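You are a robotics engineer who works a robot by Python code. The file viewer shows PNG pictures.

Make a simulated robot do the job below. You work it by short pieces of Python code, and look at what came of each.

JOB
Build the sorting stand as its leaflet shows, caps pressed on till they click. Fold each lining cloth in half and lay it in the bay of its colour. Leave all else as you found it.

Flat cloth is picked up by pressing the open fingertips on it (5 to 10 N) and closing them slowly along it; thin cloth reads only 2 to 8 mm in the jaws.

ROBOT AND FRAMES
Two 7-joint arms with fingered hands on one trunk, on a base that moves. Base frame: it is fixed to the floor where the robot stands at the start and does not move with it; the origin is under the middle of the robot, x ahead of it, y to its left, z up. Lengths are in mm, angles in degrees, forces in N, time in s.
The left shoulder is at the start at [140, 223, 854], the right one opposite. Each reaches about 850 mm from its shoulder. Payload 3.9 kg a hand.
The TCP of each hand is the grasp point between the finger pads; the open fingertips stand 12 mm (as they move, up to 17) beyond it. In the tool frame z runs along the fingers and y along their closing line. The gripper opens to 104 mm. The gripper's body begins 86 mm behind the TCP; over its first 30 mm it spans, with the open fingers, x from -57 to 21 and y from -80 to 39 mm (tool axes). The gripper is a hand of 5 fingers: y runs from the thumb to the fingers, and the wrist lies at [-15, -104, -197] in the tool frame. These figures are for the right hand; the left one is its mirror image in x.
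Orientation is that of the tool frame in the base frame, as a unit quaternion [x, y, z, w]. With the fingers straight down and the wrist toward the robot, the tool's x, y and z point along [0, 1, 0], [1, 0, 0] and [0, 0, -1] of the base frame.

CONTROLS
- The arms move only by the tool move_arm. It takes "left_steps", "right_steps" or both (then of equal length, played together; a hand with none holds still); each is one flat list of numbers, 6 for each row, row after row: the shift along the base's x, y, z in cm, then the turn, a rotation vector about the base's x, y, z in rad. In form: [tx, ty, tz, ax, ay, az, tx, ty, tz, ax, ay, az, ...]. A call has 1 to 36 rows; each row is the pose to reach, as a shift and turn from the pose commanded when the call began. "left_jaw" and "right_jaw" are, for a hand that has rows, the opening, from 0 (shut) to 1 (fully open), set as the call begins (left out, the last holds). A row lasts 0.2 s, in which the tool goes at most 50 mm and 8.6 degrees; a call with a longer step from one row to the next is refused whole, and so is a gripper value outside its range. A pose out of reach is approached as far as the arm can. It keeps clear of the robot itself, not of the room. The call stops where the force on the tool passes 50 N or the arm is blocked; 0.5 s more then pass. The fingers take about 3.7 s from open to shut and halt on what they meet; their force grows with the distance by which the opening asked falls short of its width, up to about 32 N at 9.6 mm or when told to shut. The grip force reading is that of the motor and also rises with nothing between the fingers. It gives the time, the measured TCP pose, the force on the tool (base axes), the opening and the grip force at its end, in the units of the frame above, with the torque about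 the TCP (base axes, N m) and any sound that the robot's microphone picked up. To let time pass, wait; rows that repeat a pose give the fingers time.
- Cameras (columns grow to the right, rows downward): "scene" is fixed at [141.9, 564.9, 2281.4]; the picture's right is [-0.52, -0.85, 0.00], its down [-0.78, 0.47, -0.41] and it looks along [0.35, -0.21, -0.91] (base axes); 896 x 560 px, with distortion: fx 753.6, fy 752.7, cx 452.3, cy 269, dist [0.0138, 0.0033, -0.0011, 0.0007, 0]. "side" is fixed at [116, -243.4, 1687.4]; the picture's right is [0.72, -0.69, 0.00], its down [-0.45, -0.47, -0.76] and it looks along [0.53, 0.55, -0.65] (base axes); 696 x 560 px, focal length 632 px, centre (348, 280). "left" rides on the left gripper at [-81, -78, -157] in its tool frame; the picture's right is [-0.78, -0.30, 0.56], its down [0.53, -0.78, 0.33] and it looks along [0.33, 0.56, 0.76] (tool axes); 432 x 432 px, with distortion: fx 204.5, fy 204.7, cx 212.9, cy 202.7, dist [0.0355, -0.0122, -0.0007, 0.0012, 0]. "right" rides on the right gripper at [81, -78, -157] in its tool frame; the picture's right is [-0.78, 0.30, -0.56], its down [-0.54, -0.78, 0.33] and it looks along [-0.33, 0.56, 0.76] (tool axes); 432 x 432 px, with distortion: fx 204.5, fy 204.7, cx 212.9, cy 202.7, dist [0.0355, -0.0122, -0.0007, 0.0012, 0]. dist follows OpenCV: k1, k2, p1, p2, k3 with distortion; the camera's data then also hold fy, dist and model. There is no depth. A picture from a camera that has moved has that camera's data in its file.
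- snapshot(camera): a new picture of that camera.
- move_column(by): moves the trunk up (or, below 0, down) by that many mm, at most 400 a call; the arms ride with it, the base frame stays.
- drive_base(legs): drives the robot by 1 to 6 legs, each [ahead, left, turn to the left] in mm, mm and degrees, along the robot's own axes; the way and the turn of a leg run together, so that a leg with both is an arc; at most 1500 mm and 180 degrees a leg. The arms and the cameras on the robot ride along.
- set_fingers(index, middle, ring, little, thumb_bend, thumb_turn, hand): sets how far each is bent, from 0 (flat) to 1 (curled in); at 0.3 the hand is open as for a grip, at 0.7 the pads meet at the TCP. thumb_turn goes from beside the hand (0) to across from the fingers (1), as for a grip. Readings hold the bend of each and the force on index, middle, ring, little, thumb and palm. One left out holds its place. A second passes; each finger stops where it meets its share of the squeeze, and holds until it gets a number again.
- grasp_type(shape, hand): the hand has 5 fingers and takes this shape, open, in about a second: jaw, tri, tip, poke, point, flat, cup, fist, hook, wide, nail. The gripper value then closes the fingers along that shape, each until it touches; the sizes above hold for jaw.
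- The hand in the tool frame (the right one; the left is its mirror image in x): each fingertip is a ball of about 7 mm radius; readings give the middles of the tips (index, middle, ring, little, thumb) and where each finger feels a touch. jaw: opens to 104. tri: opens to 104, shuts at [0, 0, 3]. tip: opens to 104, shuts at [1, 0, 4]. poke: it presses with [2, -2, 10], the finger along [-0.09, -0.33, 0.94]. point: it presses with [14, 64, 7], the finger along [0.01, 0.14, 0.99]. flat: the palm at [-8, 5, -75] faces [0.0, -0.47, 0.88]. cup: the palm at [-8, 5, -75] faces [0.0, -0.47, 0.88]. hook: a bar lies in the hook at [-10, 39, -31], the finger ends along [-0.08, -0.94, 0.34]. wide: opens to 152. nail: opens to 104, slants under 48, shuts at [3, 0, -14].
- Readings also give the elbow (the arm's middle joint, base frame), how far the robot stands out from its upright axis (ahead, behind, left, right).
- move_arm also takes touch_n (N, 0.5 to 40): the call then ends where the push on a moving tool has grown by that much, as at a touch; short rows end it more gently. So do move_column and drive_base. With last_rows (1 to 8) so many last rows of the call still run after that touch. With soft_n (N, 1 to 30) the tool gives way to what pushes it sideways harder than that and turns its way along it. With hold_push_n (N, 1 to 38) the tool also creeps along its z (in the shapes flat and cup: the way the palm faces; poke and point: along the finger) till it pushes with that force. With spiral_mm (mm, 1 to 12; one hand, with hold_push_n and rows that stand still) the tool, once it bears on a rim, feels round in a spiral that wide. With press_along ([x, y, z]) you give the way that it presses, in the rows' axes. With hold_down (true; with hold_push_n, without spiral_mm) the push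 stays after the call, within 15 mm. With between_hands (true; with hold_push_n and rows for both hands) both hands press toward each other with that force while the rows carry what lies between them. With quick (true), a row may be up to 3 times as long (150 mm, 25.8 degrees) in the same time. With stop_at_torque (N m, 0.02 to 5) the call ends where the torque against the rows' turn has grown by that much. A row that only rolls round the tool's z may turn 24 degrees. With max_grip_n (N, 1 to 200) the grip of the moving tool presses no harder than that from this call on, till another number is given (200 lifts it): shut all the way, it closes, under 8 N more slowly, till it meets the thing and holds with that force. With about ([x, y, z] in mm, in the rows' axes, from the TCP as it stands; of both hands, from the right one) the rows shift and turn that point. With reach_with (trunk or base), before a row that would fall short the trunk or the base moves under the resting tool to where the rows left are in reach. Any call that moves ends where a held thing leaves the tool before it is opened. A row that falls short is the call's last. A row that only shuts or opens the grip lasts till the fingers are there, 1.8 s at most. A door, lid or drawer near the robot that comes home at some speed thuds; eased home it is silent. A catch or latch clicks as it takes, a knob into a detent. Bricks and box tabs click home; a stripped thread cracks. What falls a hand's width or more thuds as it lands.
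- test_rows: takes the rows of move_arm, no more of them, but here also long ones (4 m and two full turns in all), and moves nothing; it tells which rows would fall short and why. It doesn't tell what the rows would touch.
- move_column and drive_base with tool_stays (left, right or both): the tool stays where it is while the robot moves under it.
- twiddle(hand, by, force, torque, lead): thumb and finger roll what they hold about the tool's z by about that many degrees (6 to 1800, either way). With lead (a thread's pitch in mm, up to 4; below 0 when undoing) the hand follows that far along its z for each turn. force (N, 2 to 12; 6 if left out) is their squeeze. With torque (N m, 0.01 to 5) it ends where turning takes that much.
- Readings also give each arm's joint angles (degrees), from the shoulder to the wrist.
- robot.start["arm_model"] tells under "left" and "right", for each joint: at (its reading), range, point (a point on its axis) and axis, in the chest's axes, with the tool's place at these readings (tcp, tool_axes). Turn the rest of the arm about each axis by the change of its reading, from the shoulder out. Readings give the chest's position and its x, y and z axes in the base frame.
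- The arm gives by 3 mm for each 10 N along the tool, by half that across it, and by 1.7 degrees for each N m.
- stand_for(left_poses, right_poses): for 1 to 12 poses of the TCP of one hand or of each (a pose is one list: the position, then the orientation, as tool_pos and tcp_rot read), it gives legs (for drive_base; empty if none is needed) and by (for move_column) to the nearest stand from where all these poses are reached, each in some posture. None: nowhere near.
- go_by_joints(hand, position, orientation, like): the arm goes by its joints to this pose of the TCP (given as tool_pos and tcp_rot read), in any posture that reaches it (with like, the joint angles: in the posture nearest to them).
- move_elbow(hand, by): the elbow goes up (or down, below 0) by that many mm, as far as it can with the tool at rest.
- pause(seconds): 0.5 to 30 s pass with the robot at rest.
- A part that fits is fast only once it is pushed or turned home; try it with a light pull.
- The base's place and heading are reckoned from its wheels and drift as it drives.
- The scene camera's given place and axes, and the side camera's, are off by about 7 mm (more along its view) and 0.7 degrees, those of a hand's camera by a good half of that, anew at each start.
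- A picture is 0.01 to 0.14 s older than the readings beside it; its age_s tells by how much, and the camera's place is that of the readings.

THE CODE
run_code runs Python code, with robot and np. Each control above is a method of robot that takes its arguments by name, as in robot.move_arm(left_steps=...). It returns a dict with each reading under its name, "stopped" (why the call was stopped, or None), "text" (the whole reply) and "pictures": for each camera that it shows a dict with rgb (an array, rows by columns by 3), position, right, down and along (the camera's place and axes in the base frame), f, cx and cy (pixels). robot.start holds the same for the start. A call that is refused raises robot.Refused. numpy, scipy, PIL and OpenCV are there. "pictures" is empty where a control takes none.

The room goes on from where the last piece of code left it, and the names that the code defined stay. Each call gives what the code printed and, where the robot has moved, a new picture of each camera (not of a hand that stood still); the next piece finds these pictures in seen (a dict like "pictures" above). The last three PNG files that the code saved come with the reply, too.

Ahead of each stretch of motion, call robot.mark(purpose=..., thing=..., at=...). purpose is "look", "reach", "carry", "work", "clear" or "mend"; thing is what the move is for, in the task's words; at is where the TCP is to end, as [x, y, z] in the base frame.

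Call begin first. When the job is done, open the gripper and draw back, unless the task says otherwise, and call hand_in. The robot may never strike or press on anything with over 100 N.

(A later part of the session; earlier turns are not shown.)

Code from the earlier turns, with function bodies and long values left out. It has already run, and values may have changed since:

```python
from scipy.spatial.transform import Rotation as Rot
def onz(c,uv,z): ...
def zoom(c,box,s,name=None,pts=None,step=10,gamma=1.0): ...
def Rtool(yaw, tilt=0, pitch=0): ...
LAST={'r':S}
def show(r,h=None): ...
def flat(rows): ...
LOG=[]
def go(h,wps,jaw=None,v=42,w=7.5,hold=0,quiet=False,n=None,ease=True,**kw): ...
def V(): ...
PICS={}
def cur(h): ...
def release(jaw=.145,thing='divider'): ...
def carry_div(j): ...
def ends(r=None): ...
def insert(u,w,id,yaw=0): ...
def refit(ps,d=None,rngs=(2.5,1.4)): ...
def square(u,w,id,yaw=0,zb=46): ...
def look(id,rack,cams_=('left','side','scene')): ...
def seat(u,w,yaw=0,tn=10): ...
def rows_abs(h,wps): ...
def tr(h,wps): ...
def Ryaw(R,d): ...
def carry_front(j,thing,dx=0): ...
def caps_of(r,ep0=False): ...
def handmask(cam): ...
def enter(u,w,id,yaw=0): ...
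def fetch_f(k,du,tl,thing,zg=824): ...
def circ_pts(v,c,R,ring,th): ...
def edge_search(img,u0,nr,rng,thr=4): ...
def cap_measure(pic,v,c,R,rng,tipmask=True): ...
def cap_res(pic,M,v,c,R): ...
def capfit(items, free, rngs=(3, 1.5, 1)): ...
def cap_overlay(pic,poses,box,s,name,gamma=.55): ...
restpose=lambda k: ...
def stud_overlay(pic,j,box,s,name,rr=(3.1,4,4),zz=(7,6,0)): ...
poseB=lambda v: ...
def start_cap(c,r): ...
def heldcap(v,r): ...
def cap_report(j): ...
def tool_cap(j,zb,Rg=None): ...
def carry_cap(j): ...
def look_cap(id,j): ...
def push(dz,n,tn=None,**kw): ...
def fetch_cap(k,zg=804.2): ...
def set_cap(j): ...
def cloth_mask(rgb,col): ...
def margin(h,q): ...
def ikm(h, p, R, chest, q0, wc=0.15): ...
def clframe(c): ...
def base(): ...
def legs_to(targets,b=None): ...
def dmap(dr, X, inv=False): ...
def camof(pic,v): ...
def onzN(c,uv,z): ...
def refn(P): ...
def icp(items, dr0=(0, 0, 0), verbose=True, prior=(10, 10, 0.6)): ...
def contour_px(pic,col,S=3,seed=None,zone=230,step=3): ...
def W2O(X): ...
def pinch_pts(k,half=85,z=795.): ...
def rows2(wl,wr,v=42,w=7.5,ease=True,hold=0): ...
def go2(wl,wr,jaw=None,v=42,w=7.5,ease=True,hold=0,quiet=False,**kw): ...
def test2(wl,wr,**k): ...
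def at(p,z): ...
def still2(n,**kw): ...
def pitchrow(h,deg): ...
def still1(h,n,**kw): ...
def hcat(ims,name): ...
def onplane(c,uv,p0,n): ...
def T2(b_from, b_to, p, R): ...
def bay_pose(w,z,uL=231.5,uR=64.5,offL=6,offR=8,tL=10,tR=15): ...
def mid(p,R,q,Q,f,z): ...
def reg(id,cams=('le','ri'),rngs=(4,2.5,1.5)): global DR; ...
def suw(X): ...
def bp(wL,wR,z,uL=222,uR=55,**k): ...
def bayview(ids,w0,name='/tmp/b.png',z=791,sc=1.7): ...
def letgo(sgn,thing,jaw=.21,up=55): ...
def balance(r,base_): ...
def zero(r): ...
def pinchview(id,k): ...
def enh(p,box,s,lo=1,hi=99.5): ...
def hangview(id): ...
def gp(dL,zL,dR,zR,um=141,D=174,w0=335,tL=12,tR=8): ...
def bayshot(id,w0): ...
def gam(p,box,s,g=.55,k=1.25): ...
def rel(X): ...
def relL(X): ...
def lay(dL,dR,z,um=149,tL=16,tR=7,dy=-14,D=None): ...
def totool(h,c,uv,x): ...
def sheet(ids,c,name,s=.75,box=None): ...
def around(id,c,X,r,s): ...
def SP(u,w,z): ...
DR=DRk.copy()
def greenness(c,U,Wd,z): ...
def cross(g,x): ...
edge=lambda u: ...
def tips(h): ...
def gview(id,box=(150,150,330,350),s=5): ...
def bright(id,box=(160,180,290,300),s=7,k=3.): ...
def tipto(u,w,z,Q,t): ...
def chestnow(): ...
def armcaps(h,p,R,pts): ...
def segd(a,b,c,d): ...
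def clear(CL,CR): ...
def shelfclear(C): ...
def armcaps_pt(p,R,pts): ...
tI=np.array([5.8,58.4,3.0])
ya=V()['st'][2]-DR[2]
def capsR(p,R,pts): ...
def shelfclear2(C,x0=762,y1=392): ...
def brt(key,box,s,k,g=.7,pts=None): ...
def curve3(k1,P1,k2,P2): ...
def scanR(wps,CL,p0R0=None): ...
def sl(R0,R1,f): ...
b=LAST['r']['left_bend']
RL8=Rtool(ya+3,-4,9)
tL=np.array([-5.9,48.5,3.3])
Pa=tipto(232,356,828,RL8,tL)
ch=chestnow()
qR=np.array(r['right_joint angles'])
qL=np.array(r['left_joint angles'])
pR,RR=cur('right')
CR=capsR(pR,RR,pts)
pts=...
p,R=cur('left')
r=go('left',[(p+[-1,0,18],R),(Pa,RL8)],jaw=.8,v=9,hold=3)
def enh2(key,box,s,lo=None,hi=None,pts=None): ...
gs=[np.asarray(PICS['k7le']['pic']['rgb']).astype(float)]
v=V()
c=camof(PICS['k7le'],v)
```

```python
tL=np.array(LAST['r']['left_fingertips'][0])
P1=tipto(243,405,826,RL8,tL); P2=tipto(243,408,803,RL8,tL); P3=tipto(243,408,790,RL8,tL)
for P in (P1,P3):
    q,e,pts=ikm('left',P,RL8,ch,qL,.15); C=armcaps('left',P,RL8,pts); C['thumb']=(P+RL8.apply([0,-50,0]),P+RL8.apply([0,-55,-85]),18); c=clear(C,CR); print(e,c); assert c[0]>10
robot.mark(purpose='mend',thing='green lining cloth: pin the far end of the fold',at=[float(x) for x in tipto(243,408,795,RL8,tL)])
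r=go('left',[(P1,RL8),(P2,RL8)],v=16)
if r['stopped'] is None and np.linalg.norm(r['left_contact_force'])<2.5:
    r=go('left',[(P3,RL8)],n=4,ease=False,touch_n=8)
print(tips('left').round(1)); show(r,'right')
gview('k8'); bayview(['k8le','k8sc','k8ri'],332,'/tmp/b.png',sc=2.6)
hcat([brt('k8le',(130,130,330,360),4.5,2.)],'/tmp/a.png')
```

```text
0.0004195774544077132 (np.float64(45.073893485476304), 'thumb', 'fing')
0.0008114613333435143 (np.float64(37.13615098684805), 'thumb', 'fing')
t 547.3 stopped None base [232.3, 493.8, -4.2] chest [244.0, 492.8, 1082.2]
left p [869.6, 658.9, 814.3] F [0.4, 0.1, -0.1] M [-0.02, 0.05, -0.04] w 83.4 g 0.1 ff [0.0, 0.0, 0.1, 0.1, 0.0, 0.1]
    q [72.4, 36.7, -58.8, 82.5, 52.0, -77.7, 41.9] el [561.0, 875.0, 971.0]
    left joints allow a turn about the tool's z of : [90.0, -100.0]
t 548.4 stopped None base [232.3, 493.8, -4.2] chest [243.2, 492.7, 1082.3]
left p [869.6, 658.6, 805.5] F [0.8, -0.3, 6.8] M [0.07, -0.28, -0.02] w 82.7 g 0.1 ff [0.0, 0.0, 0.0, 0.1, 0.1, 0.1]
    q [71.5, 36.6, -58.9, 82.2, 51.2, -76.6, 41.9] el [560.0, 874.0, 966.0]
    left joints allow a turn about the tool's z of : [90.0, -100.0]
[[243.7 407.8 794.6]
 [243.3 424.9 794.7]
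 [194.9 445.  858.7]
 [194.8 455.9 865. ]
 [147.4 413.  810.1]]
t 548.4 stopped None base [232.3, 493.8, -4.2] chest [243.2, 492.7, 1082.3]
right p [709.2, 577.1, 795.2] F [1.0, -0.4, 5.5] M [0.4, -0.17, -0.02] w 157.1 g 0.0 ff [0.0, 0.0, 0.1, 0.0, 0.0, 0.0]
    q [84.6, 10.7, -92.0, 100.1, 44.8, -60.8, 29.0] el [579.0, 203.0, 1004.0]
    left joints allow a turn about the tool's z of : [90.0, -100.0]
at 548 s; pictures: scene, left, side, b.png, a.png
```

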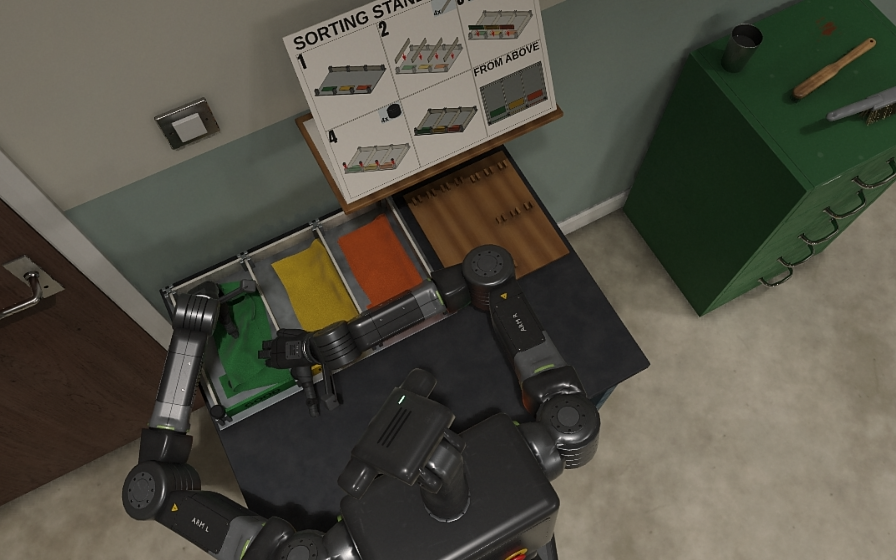

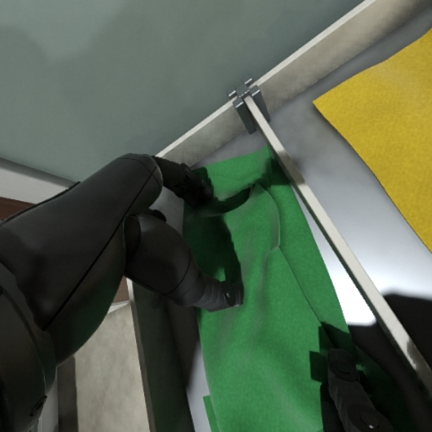

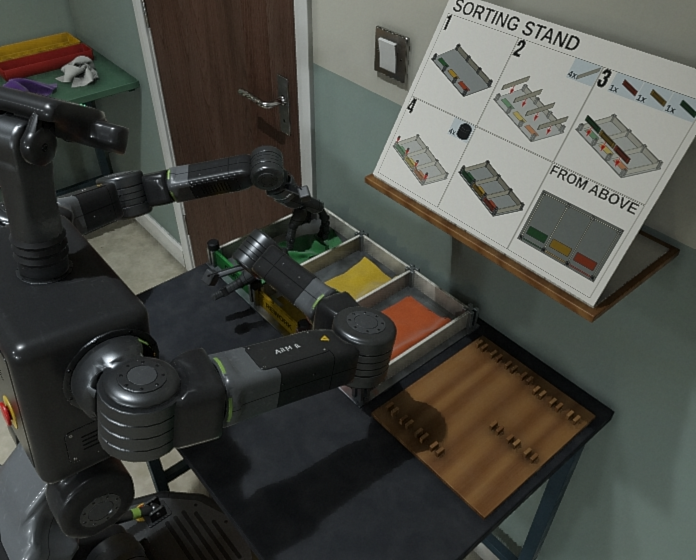

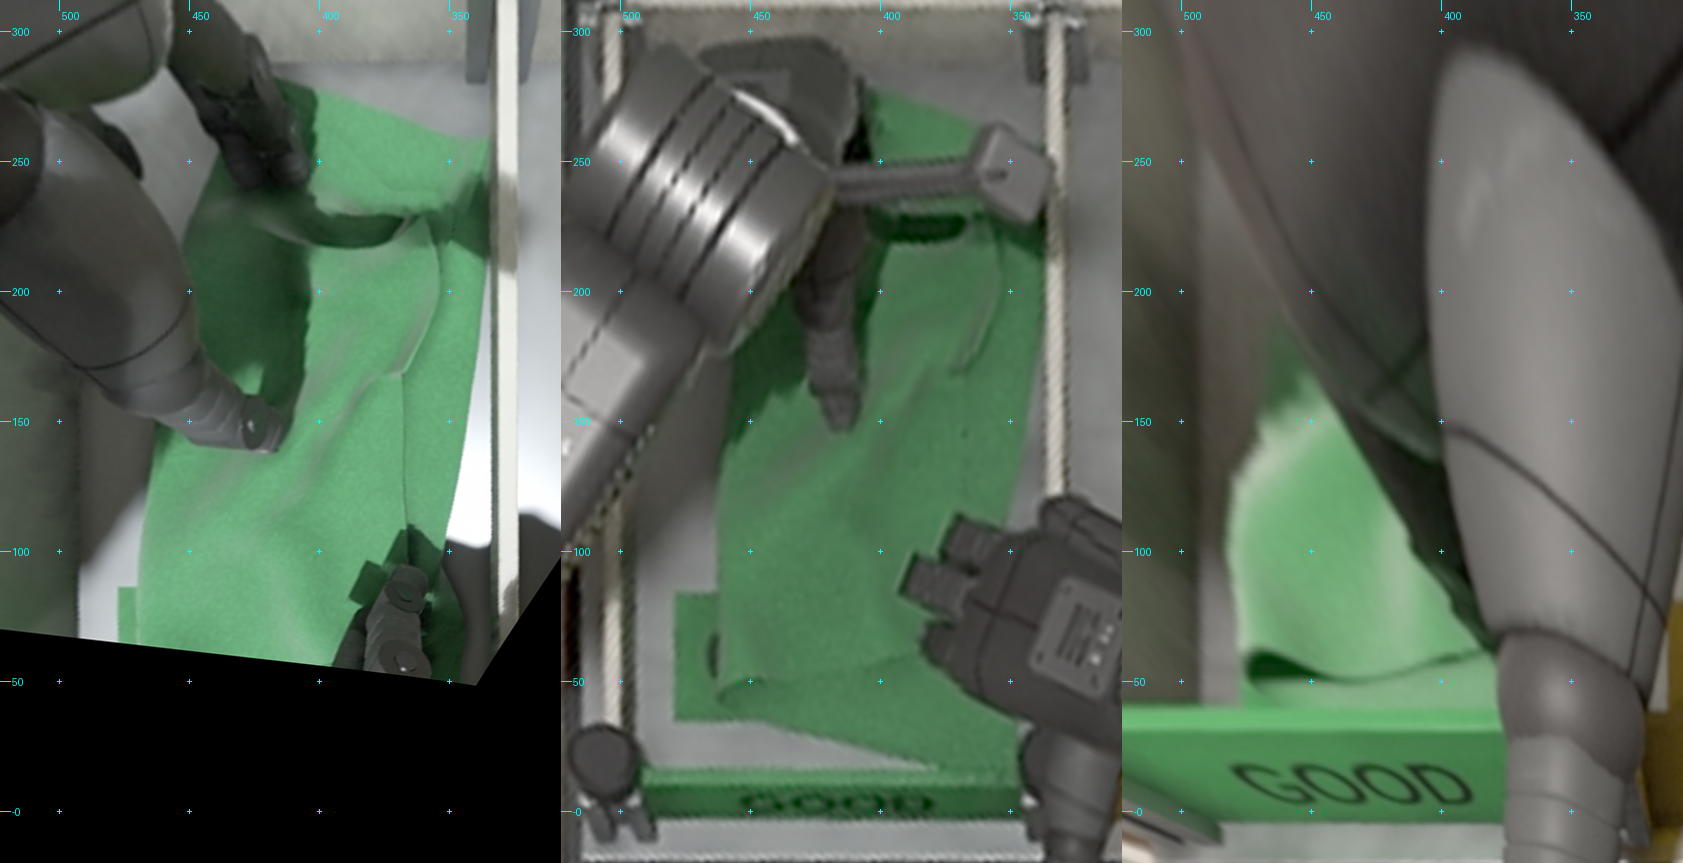

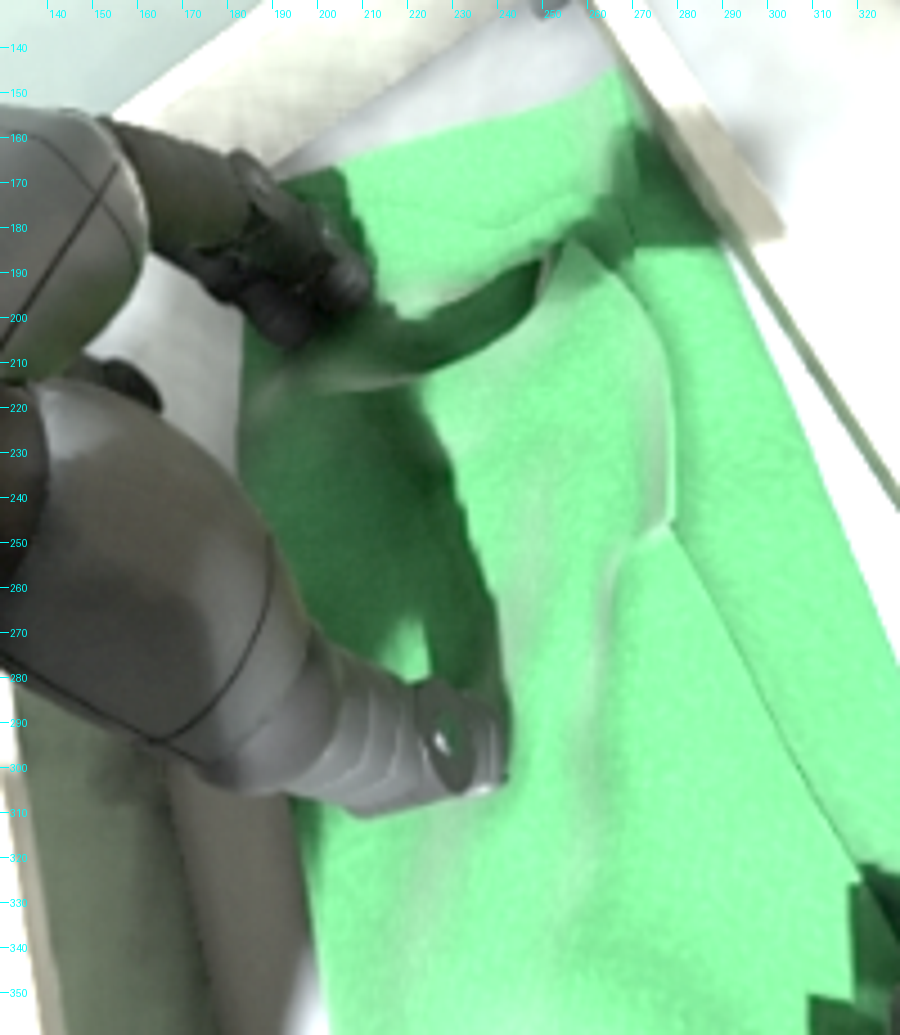

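```python
pL,RLc=cur('left'); pR,RRc=cur('right')
RLn=Rot.from_euler('z',10,degrees=True)*RLc
tipL=pL+RLc.apply(tL); dL=SP(248,438,0)-SP(243,408,0); dR=SP(79,377,0)-SP(68,377,0)
PLn=tipL+dL-RLn.apply(tL); PLn[2]=pL[2]-2.0   # commanded stays pressing
robot.mark(purpose='mend',thing='green lining cloth: slide it square in its bay',at=[float(x) for x in PLn])
fs=(.1,.25,.45,.65,.85,1,1)
A=np.array([np.r_[(tipL+dL*f-(Rot.from_euler('z',10*f,degrees=True)*RLc).apply(tL)-pL)/10,0,0,np.radians(10*f)] for f in fs])
B=np.array([np.r_[dR*f/10,0,0,0] for f in fs])
r=robot.move_arm(left_steps=flat(A),right_steps=flat(B)); LOG.append(r); show(r); print(tips('left')[:2].round(1),tips('right')[:2].round(1))
gview('k9'); bayview(['k9le','k9sc','k9ri'],332,'/tmp/b.png',sc=2.6)
hcat([brt('k9le',(130,130,330,360),4.5,1.5)],'/tmp/a.png')
```

```text
t 550.1 stopped None base [232.3, 493.8, -4.2] chest [242.5, 492.4, 1082.2]
left p [875.7, 678.2, 805.7] F [-0.2, -1.4, 7.0] M [0.08, -0.25, -0.08] w 82.9 g 0.0 ff [0.0, 0.0, 0.0, 0.1, 0.1, 0.0]
    q [71.0, 37.2, -58.2, 81.9, 47.4, -78.8, 50.4] el [558.0, 878.0, 965.0]
right p [718.8, 576.9, 795.2] F [-1.6, 0.3, 7.2] M [0.43, -0.24, 0.07] w 156.6 g 0.1 ff [0.0, 0.1, 0.0, 0.1, 0.1, 0.0]
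    q [84.7, 10.6, -91.7, 98.0, 46.0, -59.2, 26.9] el [579.0, 203.0, 1004.0]
    left joints allow a turn about the tool's z of : [90.0, -90.0]
    right joints allow a turn about the tool's z of : [120.0, -110.0]
[[249.  436.2 795.2]
 [244.7 454.3 794.1]] [[ 73.4 379.6 793.1]
 [ 86.5 371.3 795.6]]
at 550 s; pictures: scene, right, left, side, b.png, a.png
```

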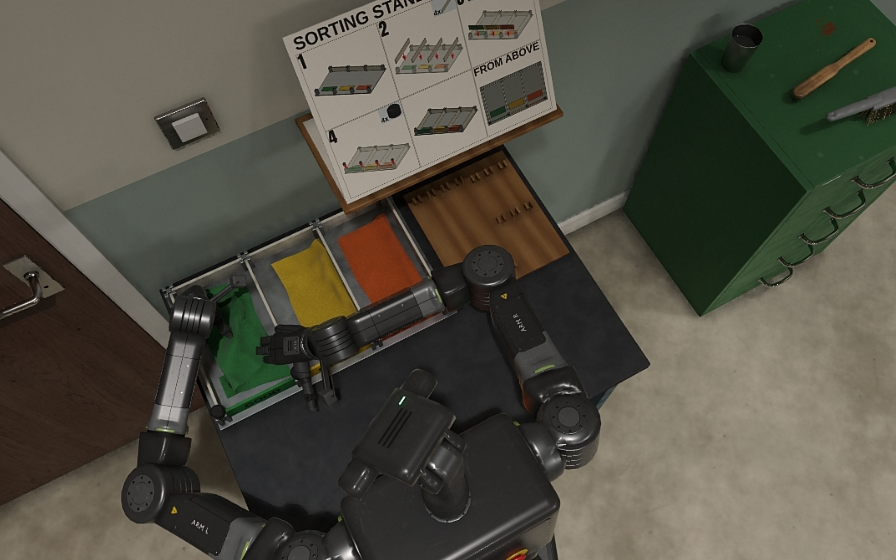

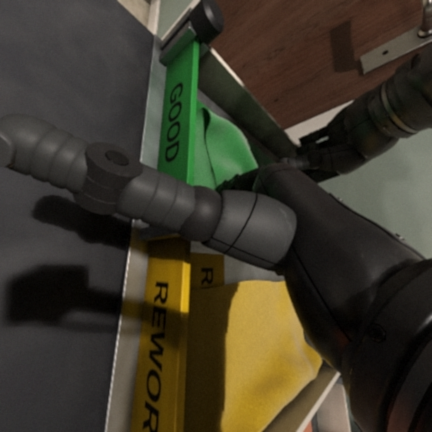

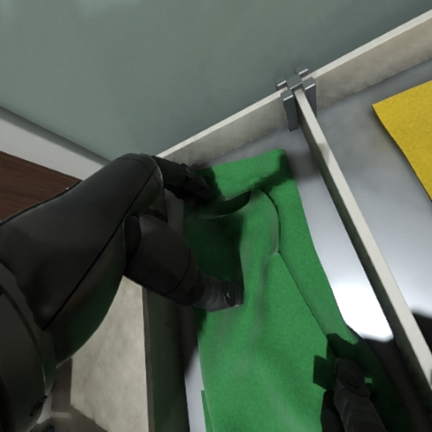

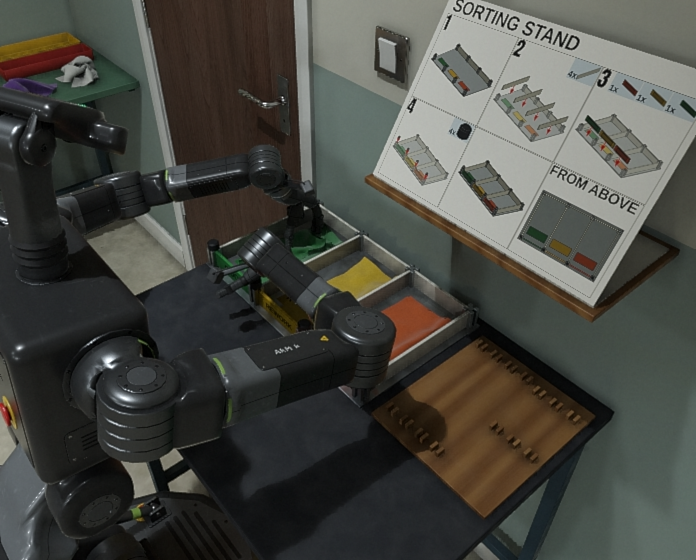

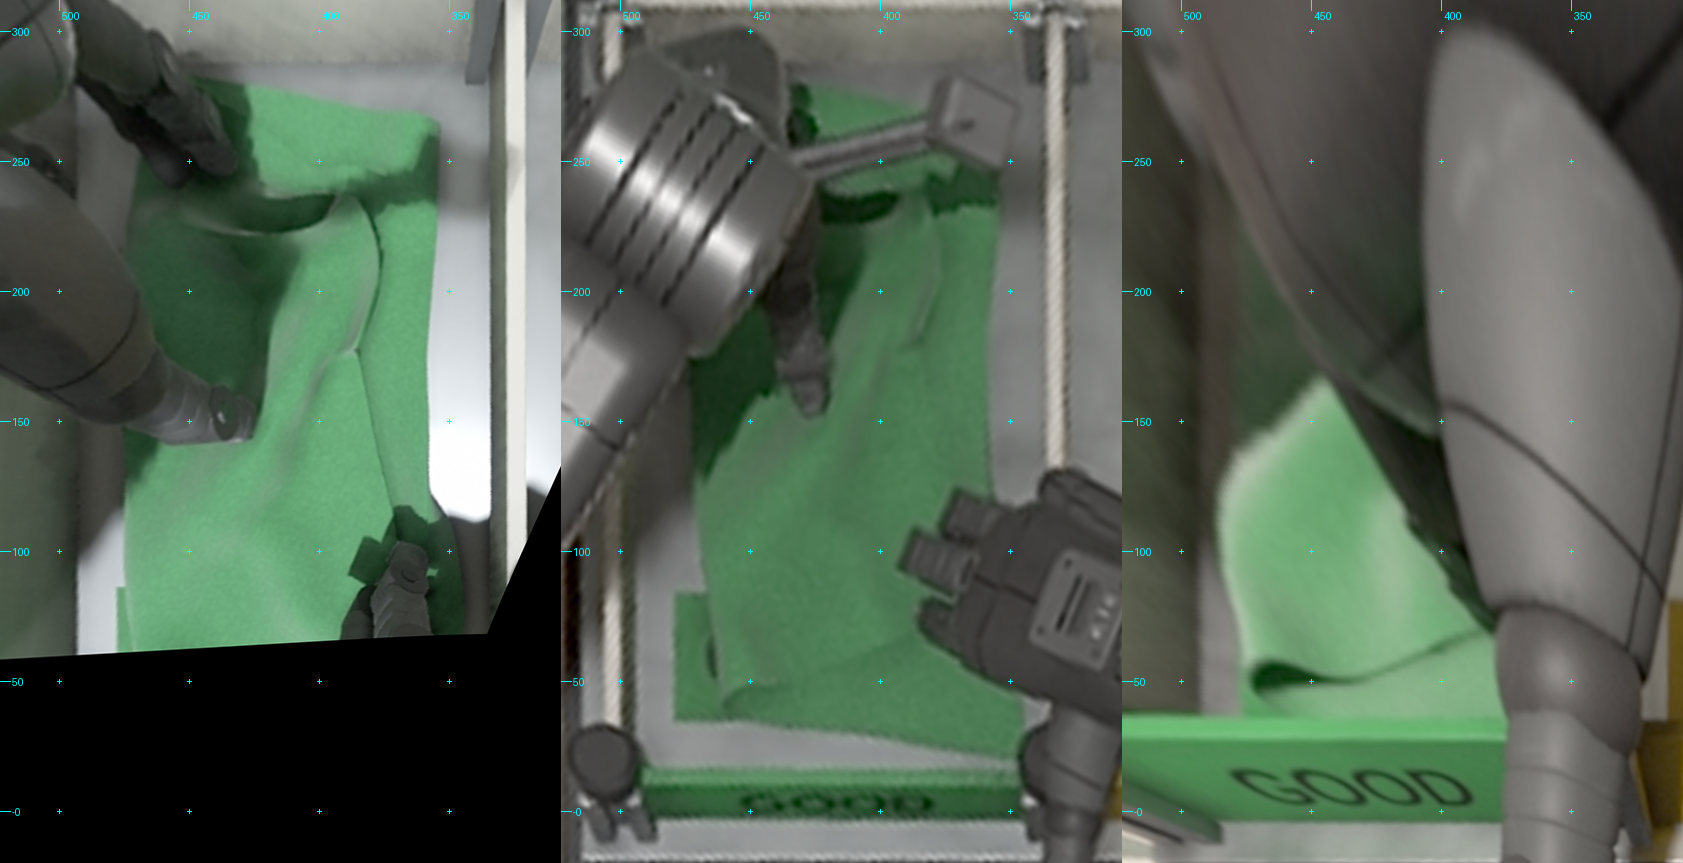

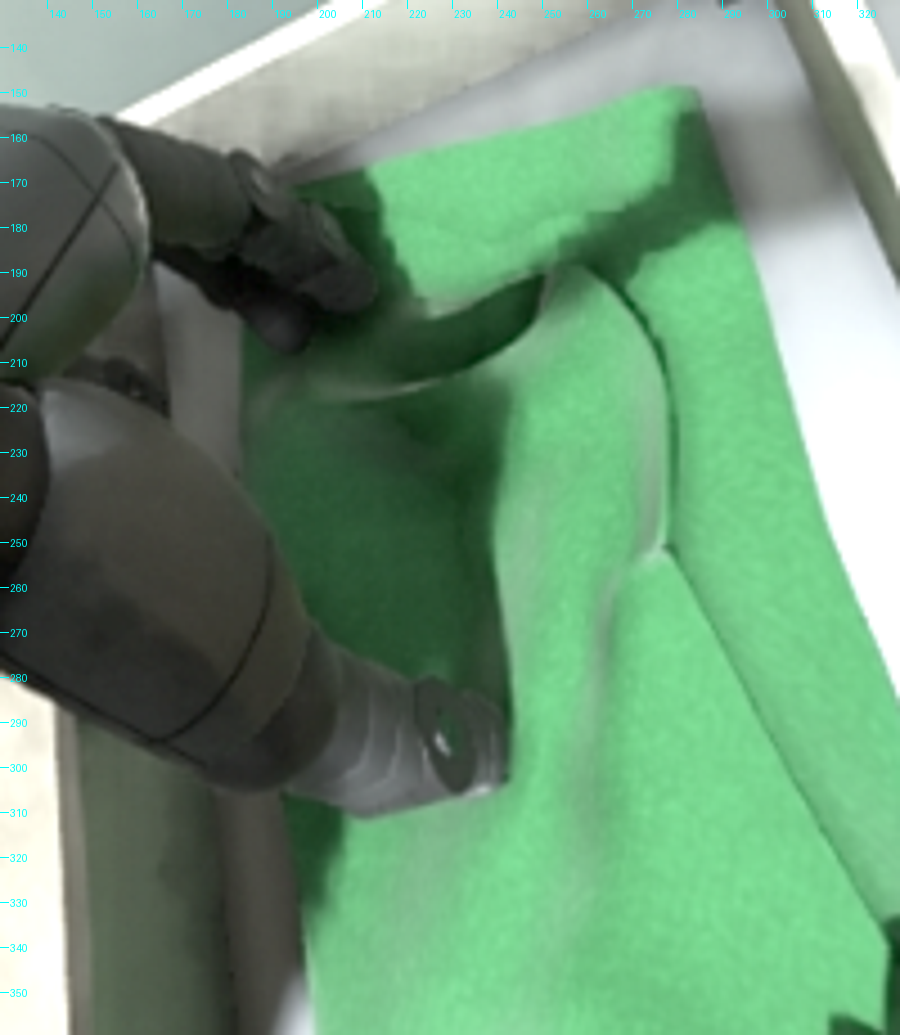

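```python
pR,RRc=cur('right'); Qc=Rtool(ya+68,-11,0)
Pn=tipto(37,368,0,Qc,tI); tip0=pR+RRc.apply(tI); tip1=SP(37,368,0); tip1[2]=tip0[2]
print(suw(dmap(DR,tip0)))
robot.mark(purpose='mend',thing='green lining cloth: draw the top near corner onto the bottom one',at=[float(x) for x in tip1-Qc.apply(tI)])
rv=(Qc*RRc.inv()).as_rotvec()
fs=(0,.08,.2,.35,.5,.65,.8,.92,1,1)
B=np.array([np.r_[(tip0+(tip1-tip0)*f-(Rot.from_rotvec(rv*f)*RRc).apply(tI)-pR)/10,rv*f] for f in fs])
r=robot.move_arm(right_steps=flat(B),hold_push_n=3); LOG.append(r); show(r); print(tips('left')[:2].round(1),tips('right')[:3].round(1))
gview('l0'); bayview(['l0le','l0sc','l0ri'],332,'/tmp/b.png',sc=2.6)
hcat([brt('l0le',(150,130,380,432),3.4,1.3)],'/tmp/a.png')
```

```text
[ 71.71 377.57 791.77]
t 552.3 stopped None base [232.3, 493.8, -4.2] chest [243.2, 492.5, 1082.2]
left p [875.6, 678.7, 806.0] F [-1.2, -1.4, 7.4] M [0.12, -0.26, -0.05] w 83.2 g 0.1 ff [0.0, 0.0, 0.1, 0.0, 0.1, 0.0]
    q [71.1, 37.3, -58.1, 82.1, 47.5, -79.0, 50.5] el [557.0, 878.0, 966.0]
right p [688.8, 568.2, 796.1] F [2.9, 1.0, 5.2] M [0.32, -0.21, -0.13] w 157.3 g 0.1 ff [0.0, 0.1, 0.1, 0.1, 0.1, 0.0]
    q [84.2, 13.6, -90.7, 102.9, 50.8, -59.6, 25.5] el [575.0, 186.0, 1003.0]
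    right joints allow a turn about the tool's z of : [140.0, -130.0]
[[248.8 436.7 795.4]
 [245.4 453.4 794.4]] [[ 42.7 370.1 793.7]
 [ 56.8 362.3 795.3]
 [ 70.3 356.4 801.4]]
at 552 s; pictures: scene, right, side, b.png, a.png
```

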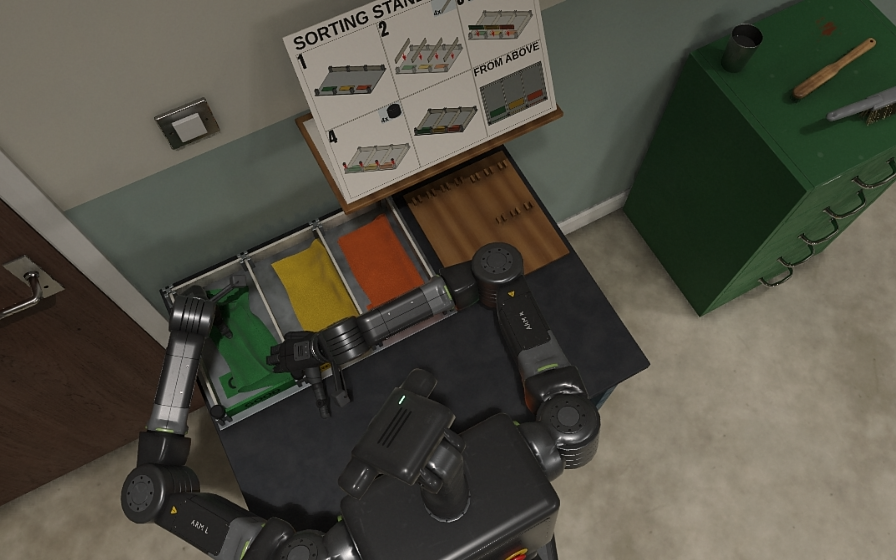

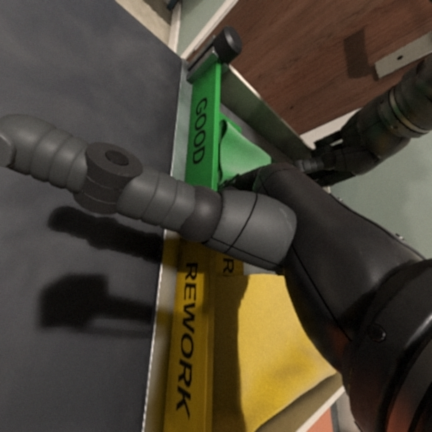

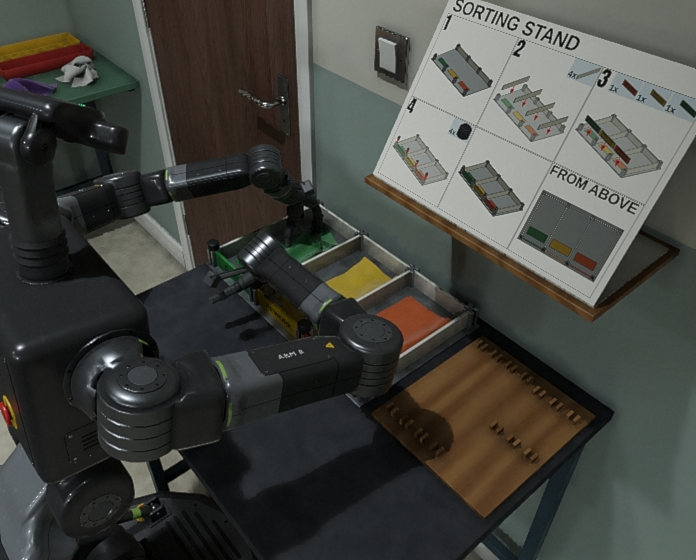

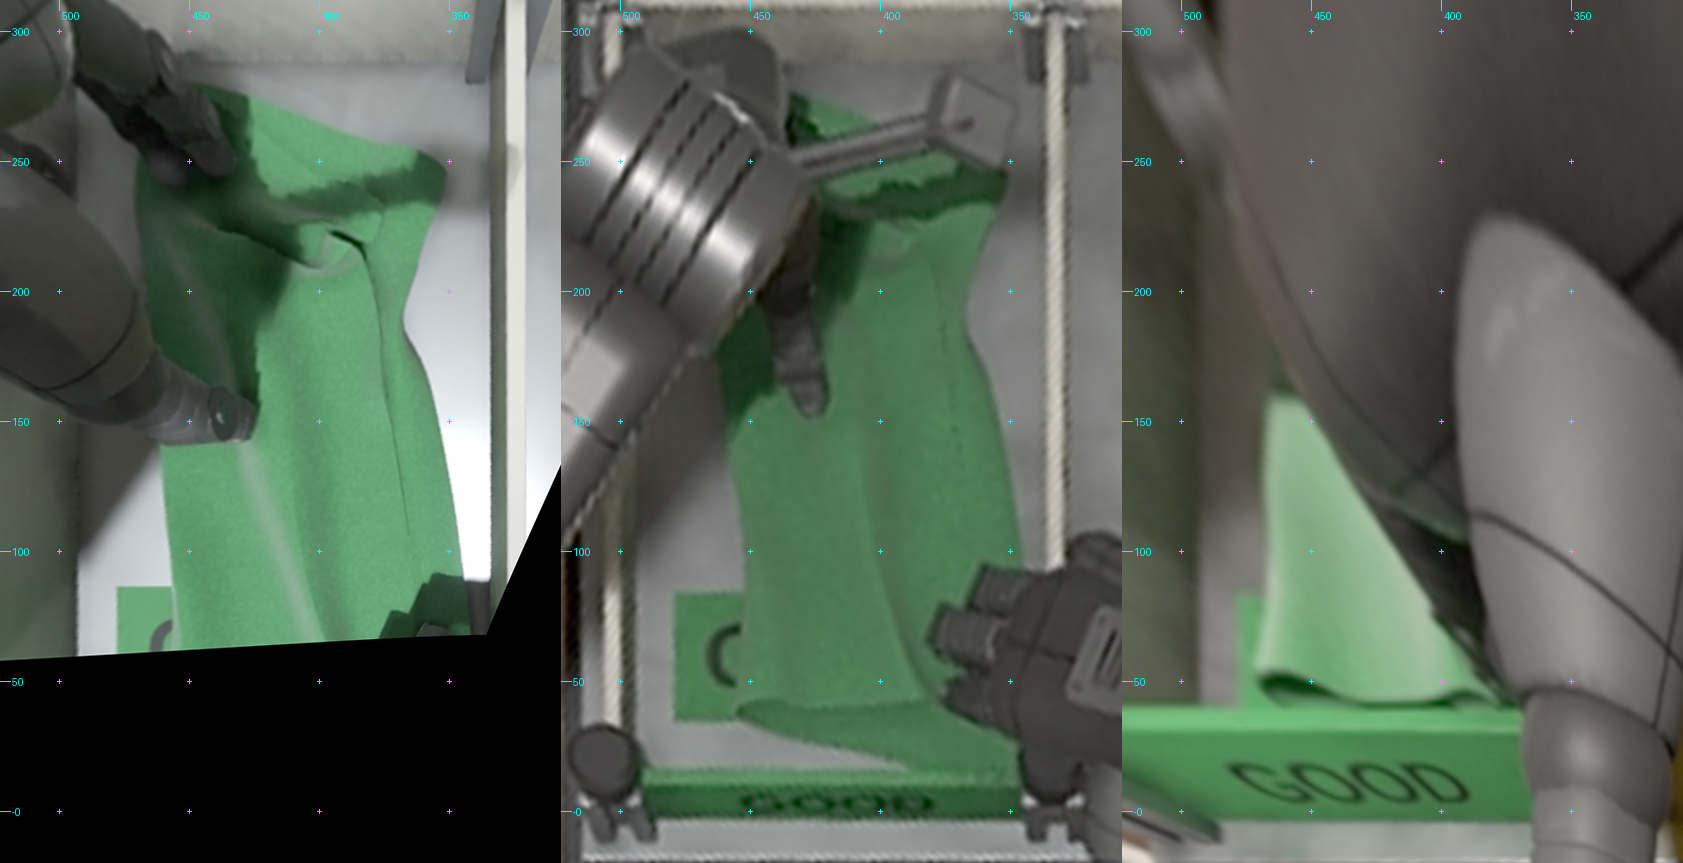

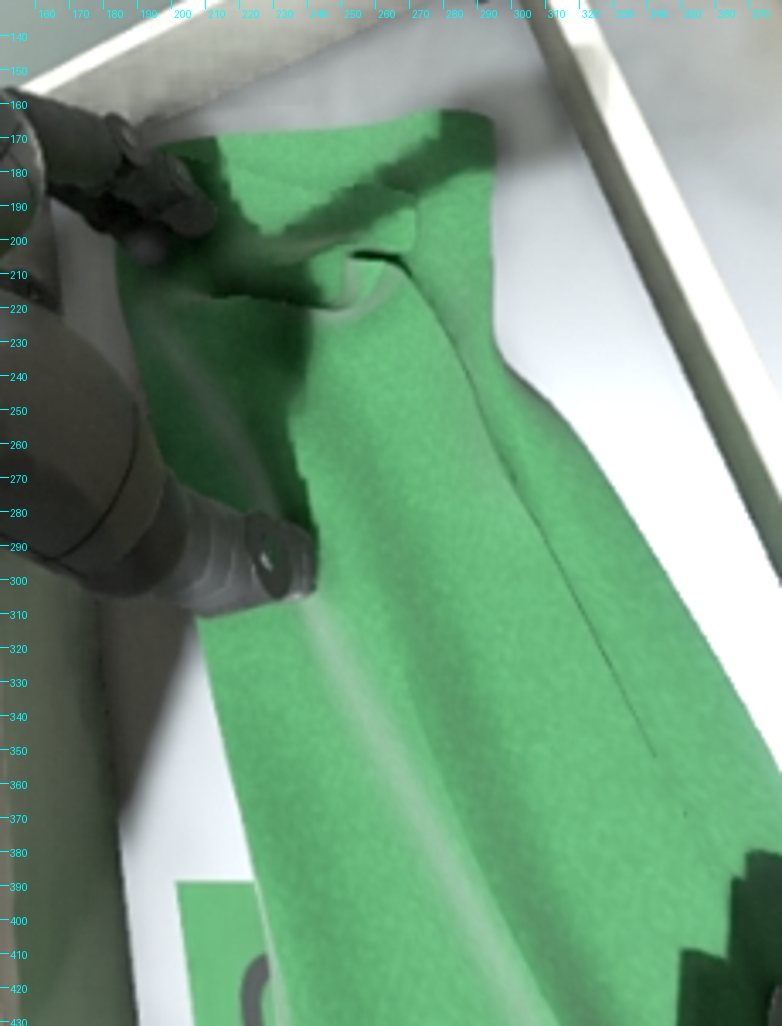

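```python
pL,RLc=cur('left'); pR,RRc=cur('right')
RL6=Rtool(ya-3,-3,9); Qd=Rtool(ya+68,-11,0)
wl=[(pL+[0,0,14],RLc),(tipto(240,392,824,RL6,tL),RL6)]
wr=[(pR+[2,1,14],RRc),(tipto(58,425,824,Qd,tI),Qd)]
ch=chestnow(); r=LAST['r']; qR=np.array(r['right_joint angles']); qL=np.array(r['left_joint angles'])
def both_clear(PL,RL_,PR,RR_,ty=-50):
    q,e1,pts=ikm('left',PL,RL_,ch,qL,.15); C=armcaps('left',PL,RL_,pts); C['thumb']=(PL+RL_.apply([0,ty,0]),PL+RL_.apply([0,ty-5,-85]),16)
    q,e2,pts=ikm('right',PR,RR_,ch,qR,.15); return round(e1),round(e2),clear(C,capsR(PR,RR_,pts))
print(both_clear(*wl[-1],*wr[-1]))
print(both_clear(tipto(235,385,795,RL6,tL),RL6,tipto(58,428,794,Qd,tI),Qd))
print(both_clear(tipto(235,385,795,RL6,tL),RL6,*wr[-1]))
print(both_clear(tipto(235,385,795,RL6,tL),RL6,tipto(52,428,812,Qd,tI),Qd))
```

```text
(0, 0, (np.float64(30.37005452201788), 'thumb', 'fing'))
(0, 0, (np.float64(28.10415285948261), 'thumb', 'fing'))
(0, 0, (np.float64(17.634647441030282), 'fore', 'palm'))
(0, 0, (np.float64(25.863273397162033), 'fore', 'palm'))
at 552 s; pictures: none, as the robot has not moved
```

```python
robot.mark(purpose='mend',thing='green lining cloth: change over to the fold\'s near end and the top far corner',at=[float(x) for x in wl[-1][0]])
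r=go2(wl,wr,v=14)
if r['stopped'] and 'held thing' in r['stopped']:
    r=go2(wl[-1:],wr[-1:],v=14)
print(tips('left')[:2].round(1),tips('right')[:3].round(1))
gview('l1'); bayview(['l1le','l1sc','l1ri'],332,'/tmp/b.png',sc=2.6)
hcat([brt('l1le',(150,130,380,432),3.4,1.5),enh2('l1le',(165,150,265,250),9)],'/tmp/a.png')
```

```text
t 553.3 stopped stopped in row 4 (right hand): the held thing left the tool; the commanded pose is now the measured one base [232.3, 493.8, -4.2] chest [244.7, 493.1, 1082.1]
left p [874.9, 678.2, 819.7] F [0.5, -0.4, 0.0] M [0.05, 0.05, -0.03] w 83.5 g 0.1 ff [0.1, 0.0, 0.0, 0.0, 0.0, 0.1]
    q [72.7, 37.0, -57.7, 82.1, 48.8, -81.5, 49.4] el [561.0, 876.0, 972.0]
right p [692.8, 575.5, 815.8] F [0.0, 0.0, -0.3] M [0.03, -0.02, 0.02] w 155.0 g 0.1 ff [0.0, 0.0, 0.0, 0.0, 0.0, 0.0]
    q [86.5, 12.0, -89.1, 101.6, 54.5, -61.5, 24.0] el [580.0, 195.0, 1015.0]
    left joints allow a turn about the tool's z of : [90.0, -90.0]
    right joints allow a turn about the tool's z of : [130.0, -120.0]
    stopped in row 4 (right hand) : the held thing left the tool; the commanded pose is now the measured one
t 554.8 stopped None base [232.3, 493.8, -4.2] chest [244.7, 493.3, 1082.1]
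left p [866.6, 647.9, 836.2] F [0.6, -0.3, -0.1] M [0.04, 0.08, -0.03] w 83.5 g 0.1 ff [0.1, 0.1, 0.1, 0.1, 0.0, 0.1]
    q [74.3, 35.7, -57.6, 83.1, 54.0, -80.0, 36.1] el [567.0, 870.0, 978.0]
right p [711.7, 624.6, 828.2] F [-0.2, 0.1, -0.3] M [0.04, -0.02, 0.01] w 155.0 g 0.1 ff [0.0, 0.0, 0.0, 0.0, 0.1, 0.1]
    q [87.2, 3.7, -87.5, 91.7, 55.9, -61.0, 22.0] el [587.0, 242.0, 1019.0]
    left joints allow a turn about the tool's z of : [90.0, -110.0]
    right joints allow a turn about the tool's z of : [100.0, -80.0]
[[240.5 392.1 825. ]
 [241.7 409.2 824.4]] [[ 57.8 425.  824.1]
 [ 73.4 420.  826.1]
 [ 88.8 414.6 833.6]]
at 555 s; pictures: scene, right, left, side, b.png, a.png
```

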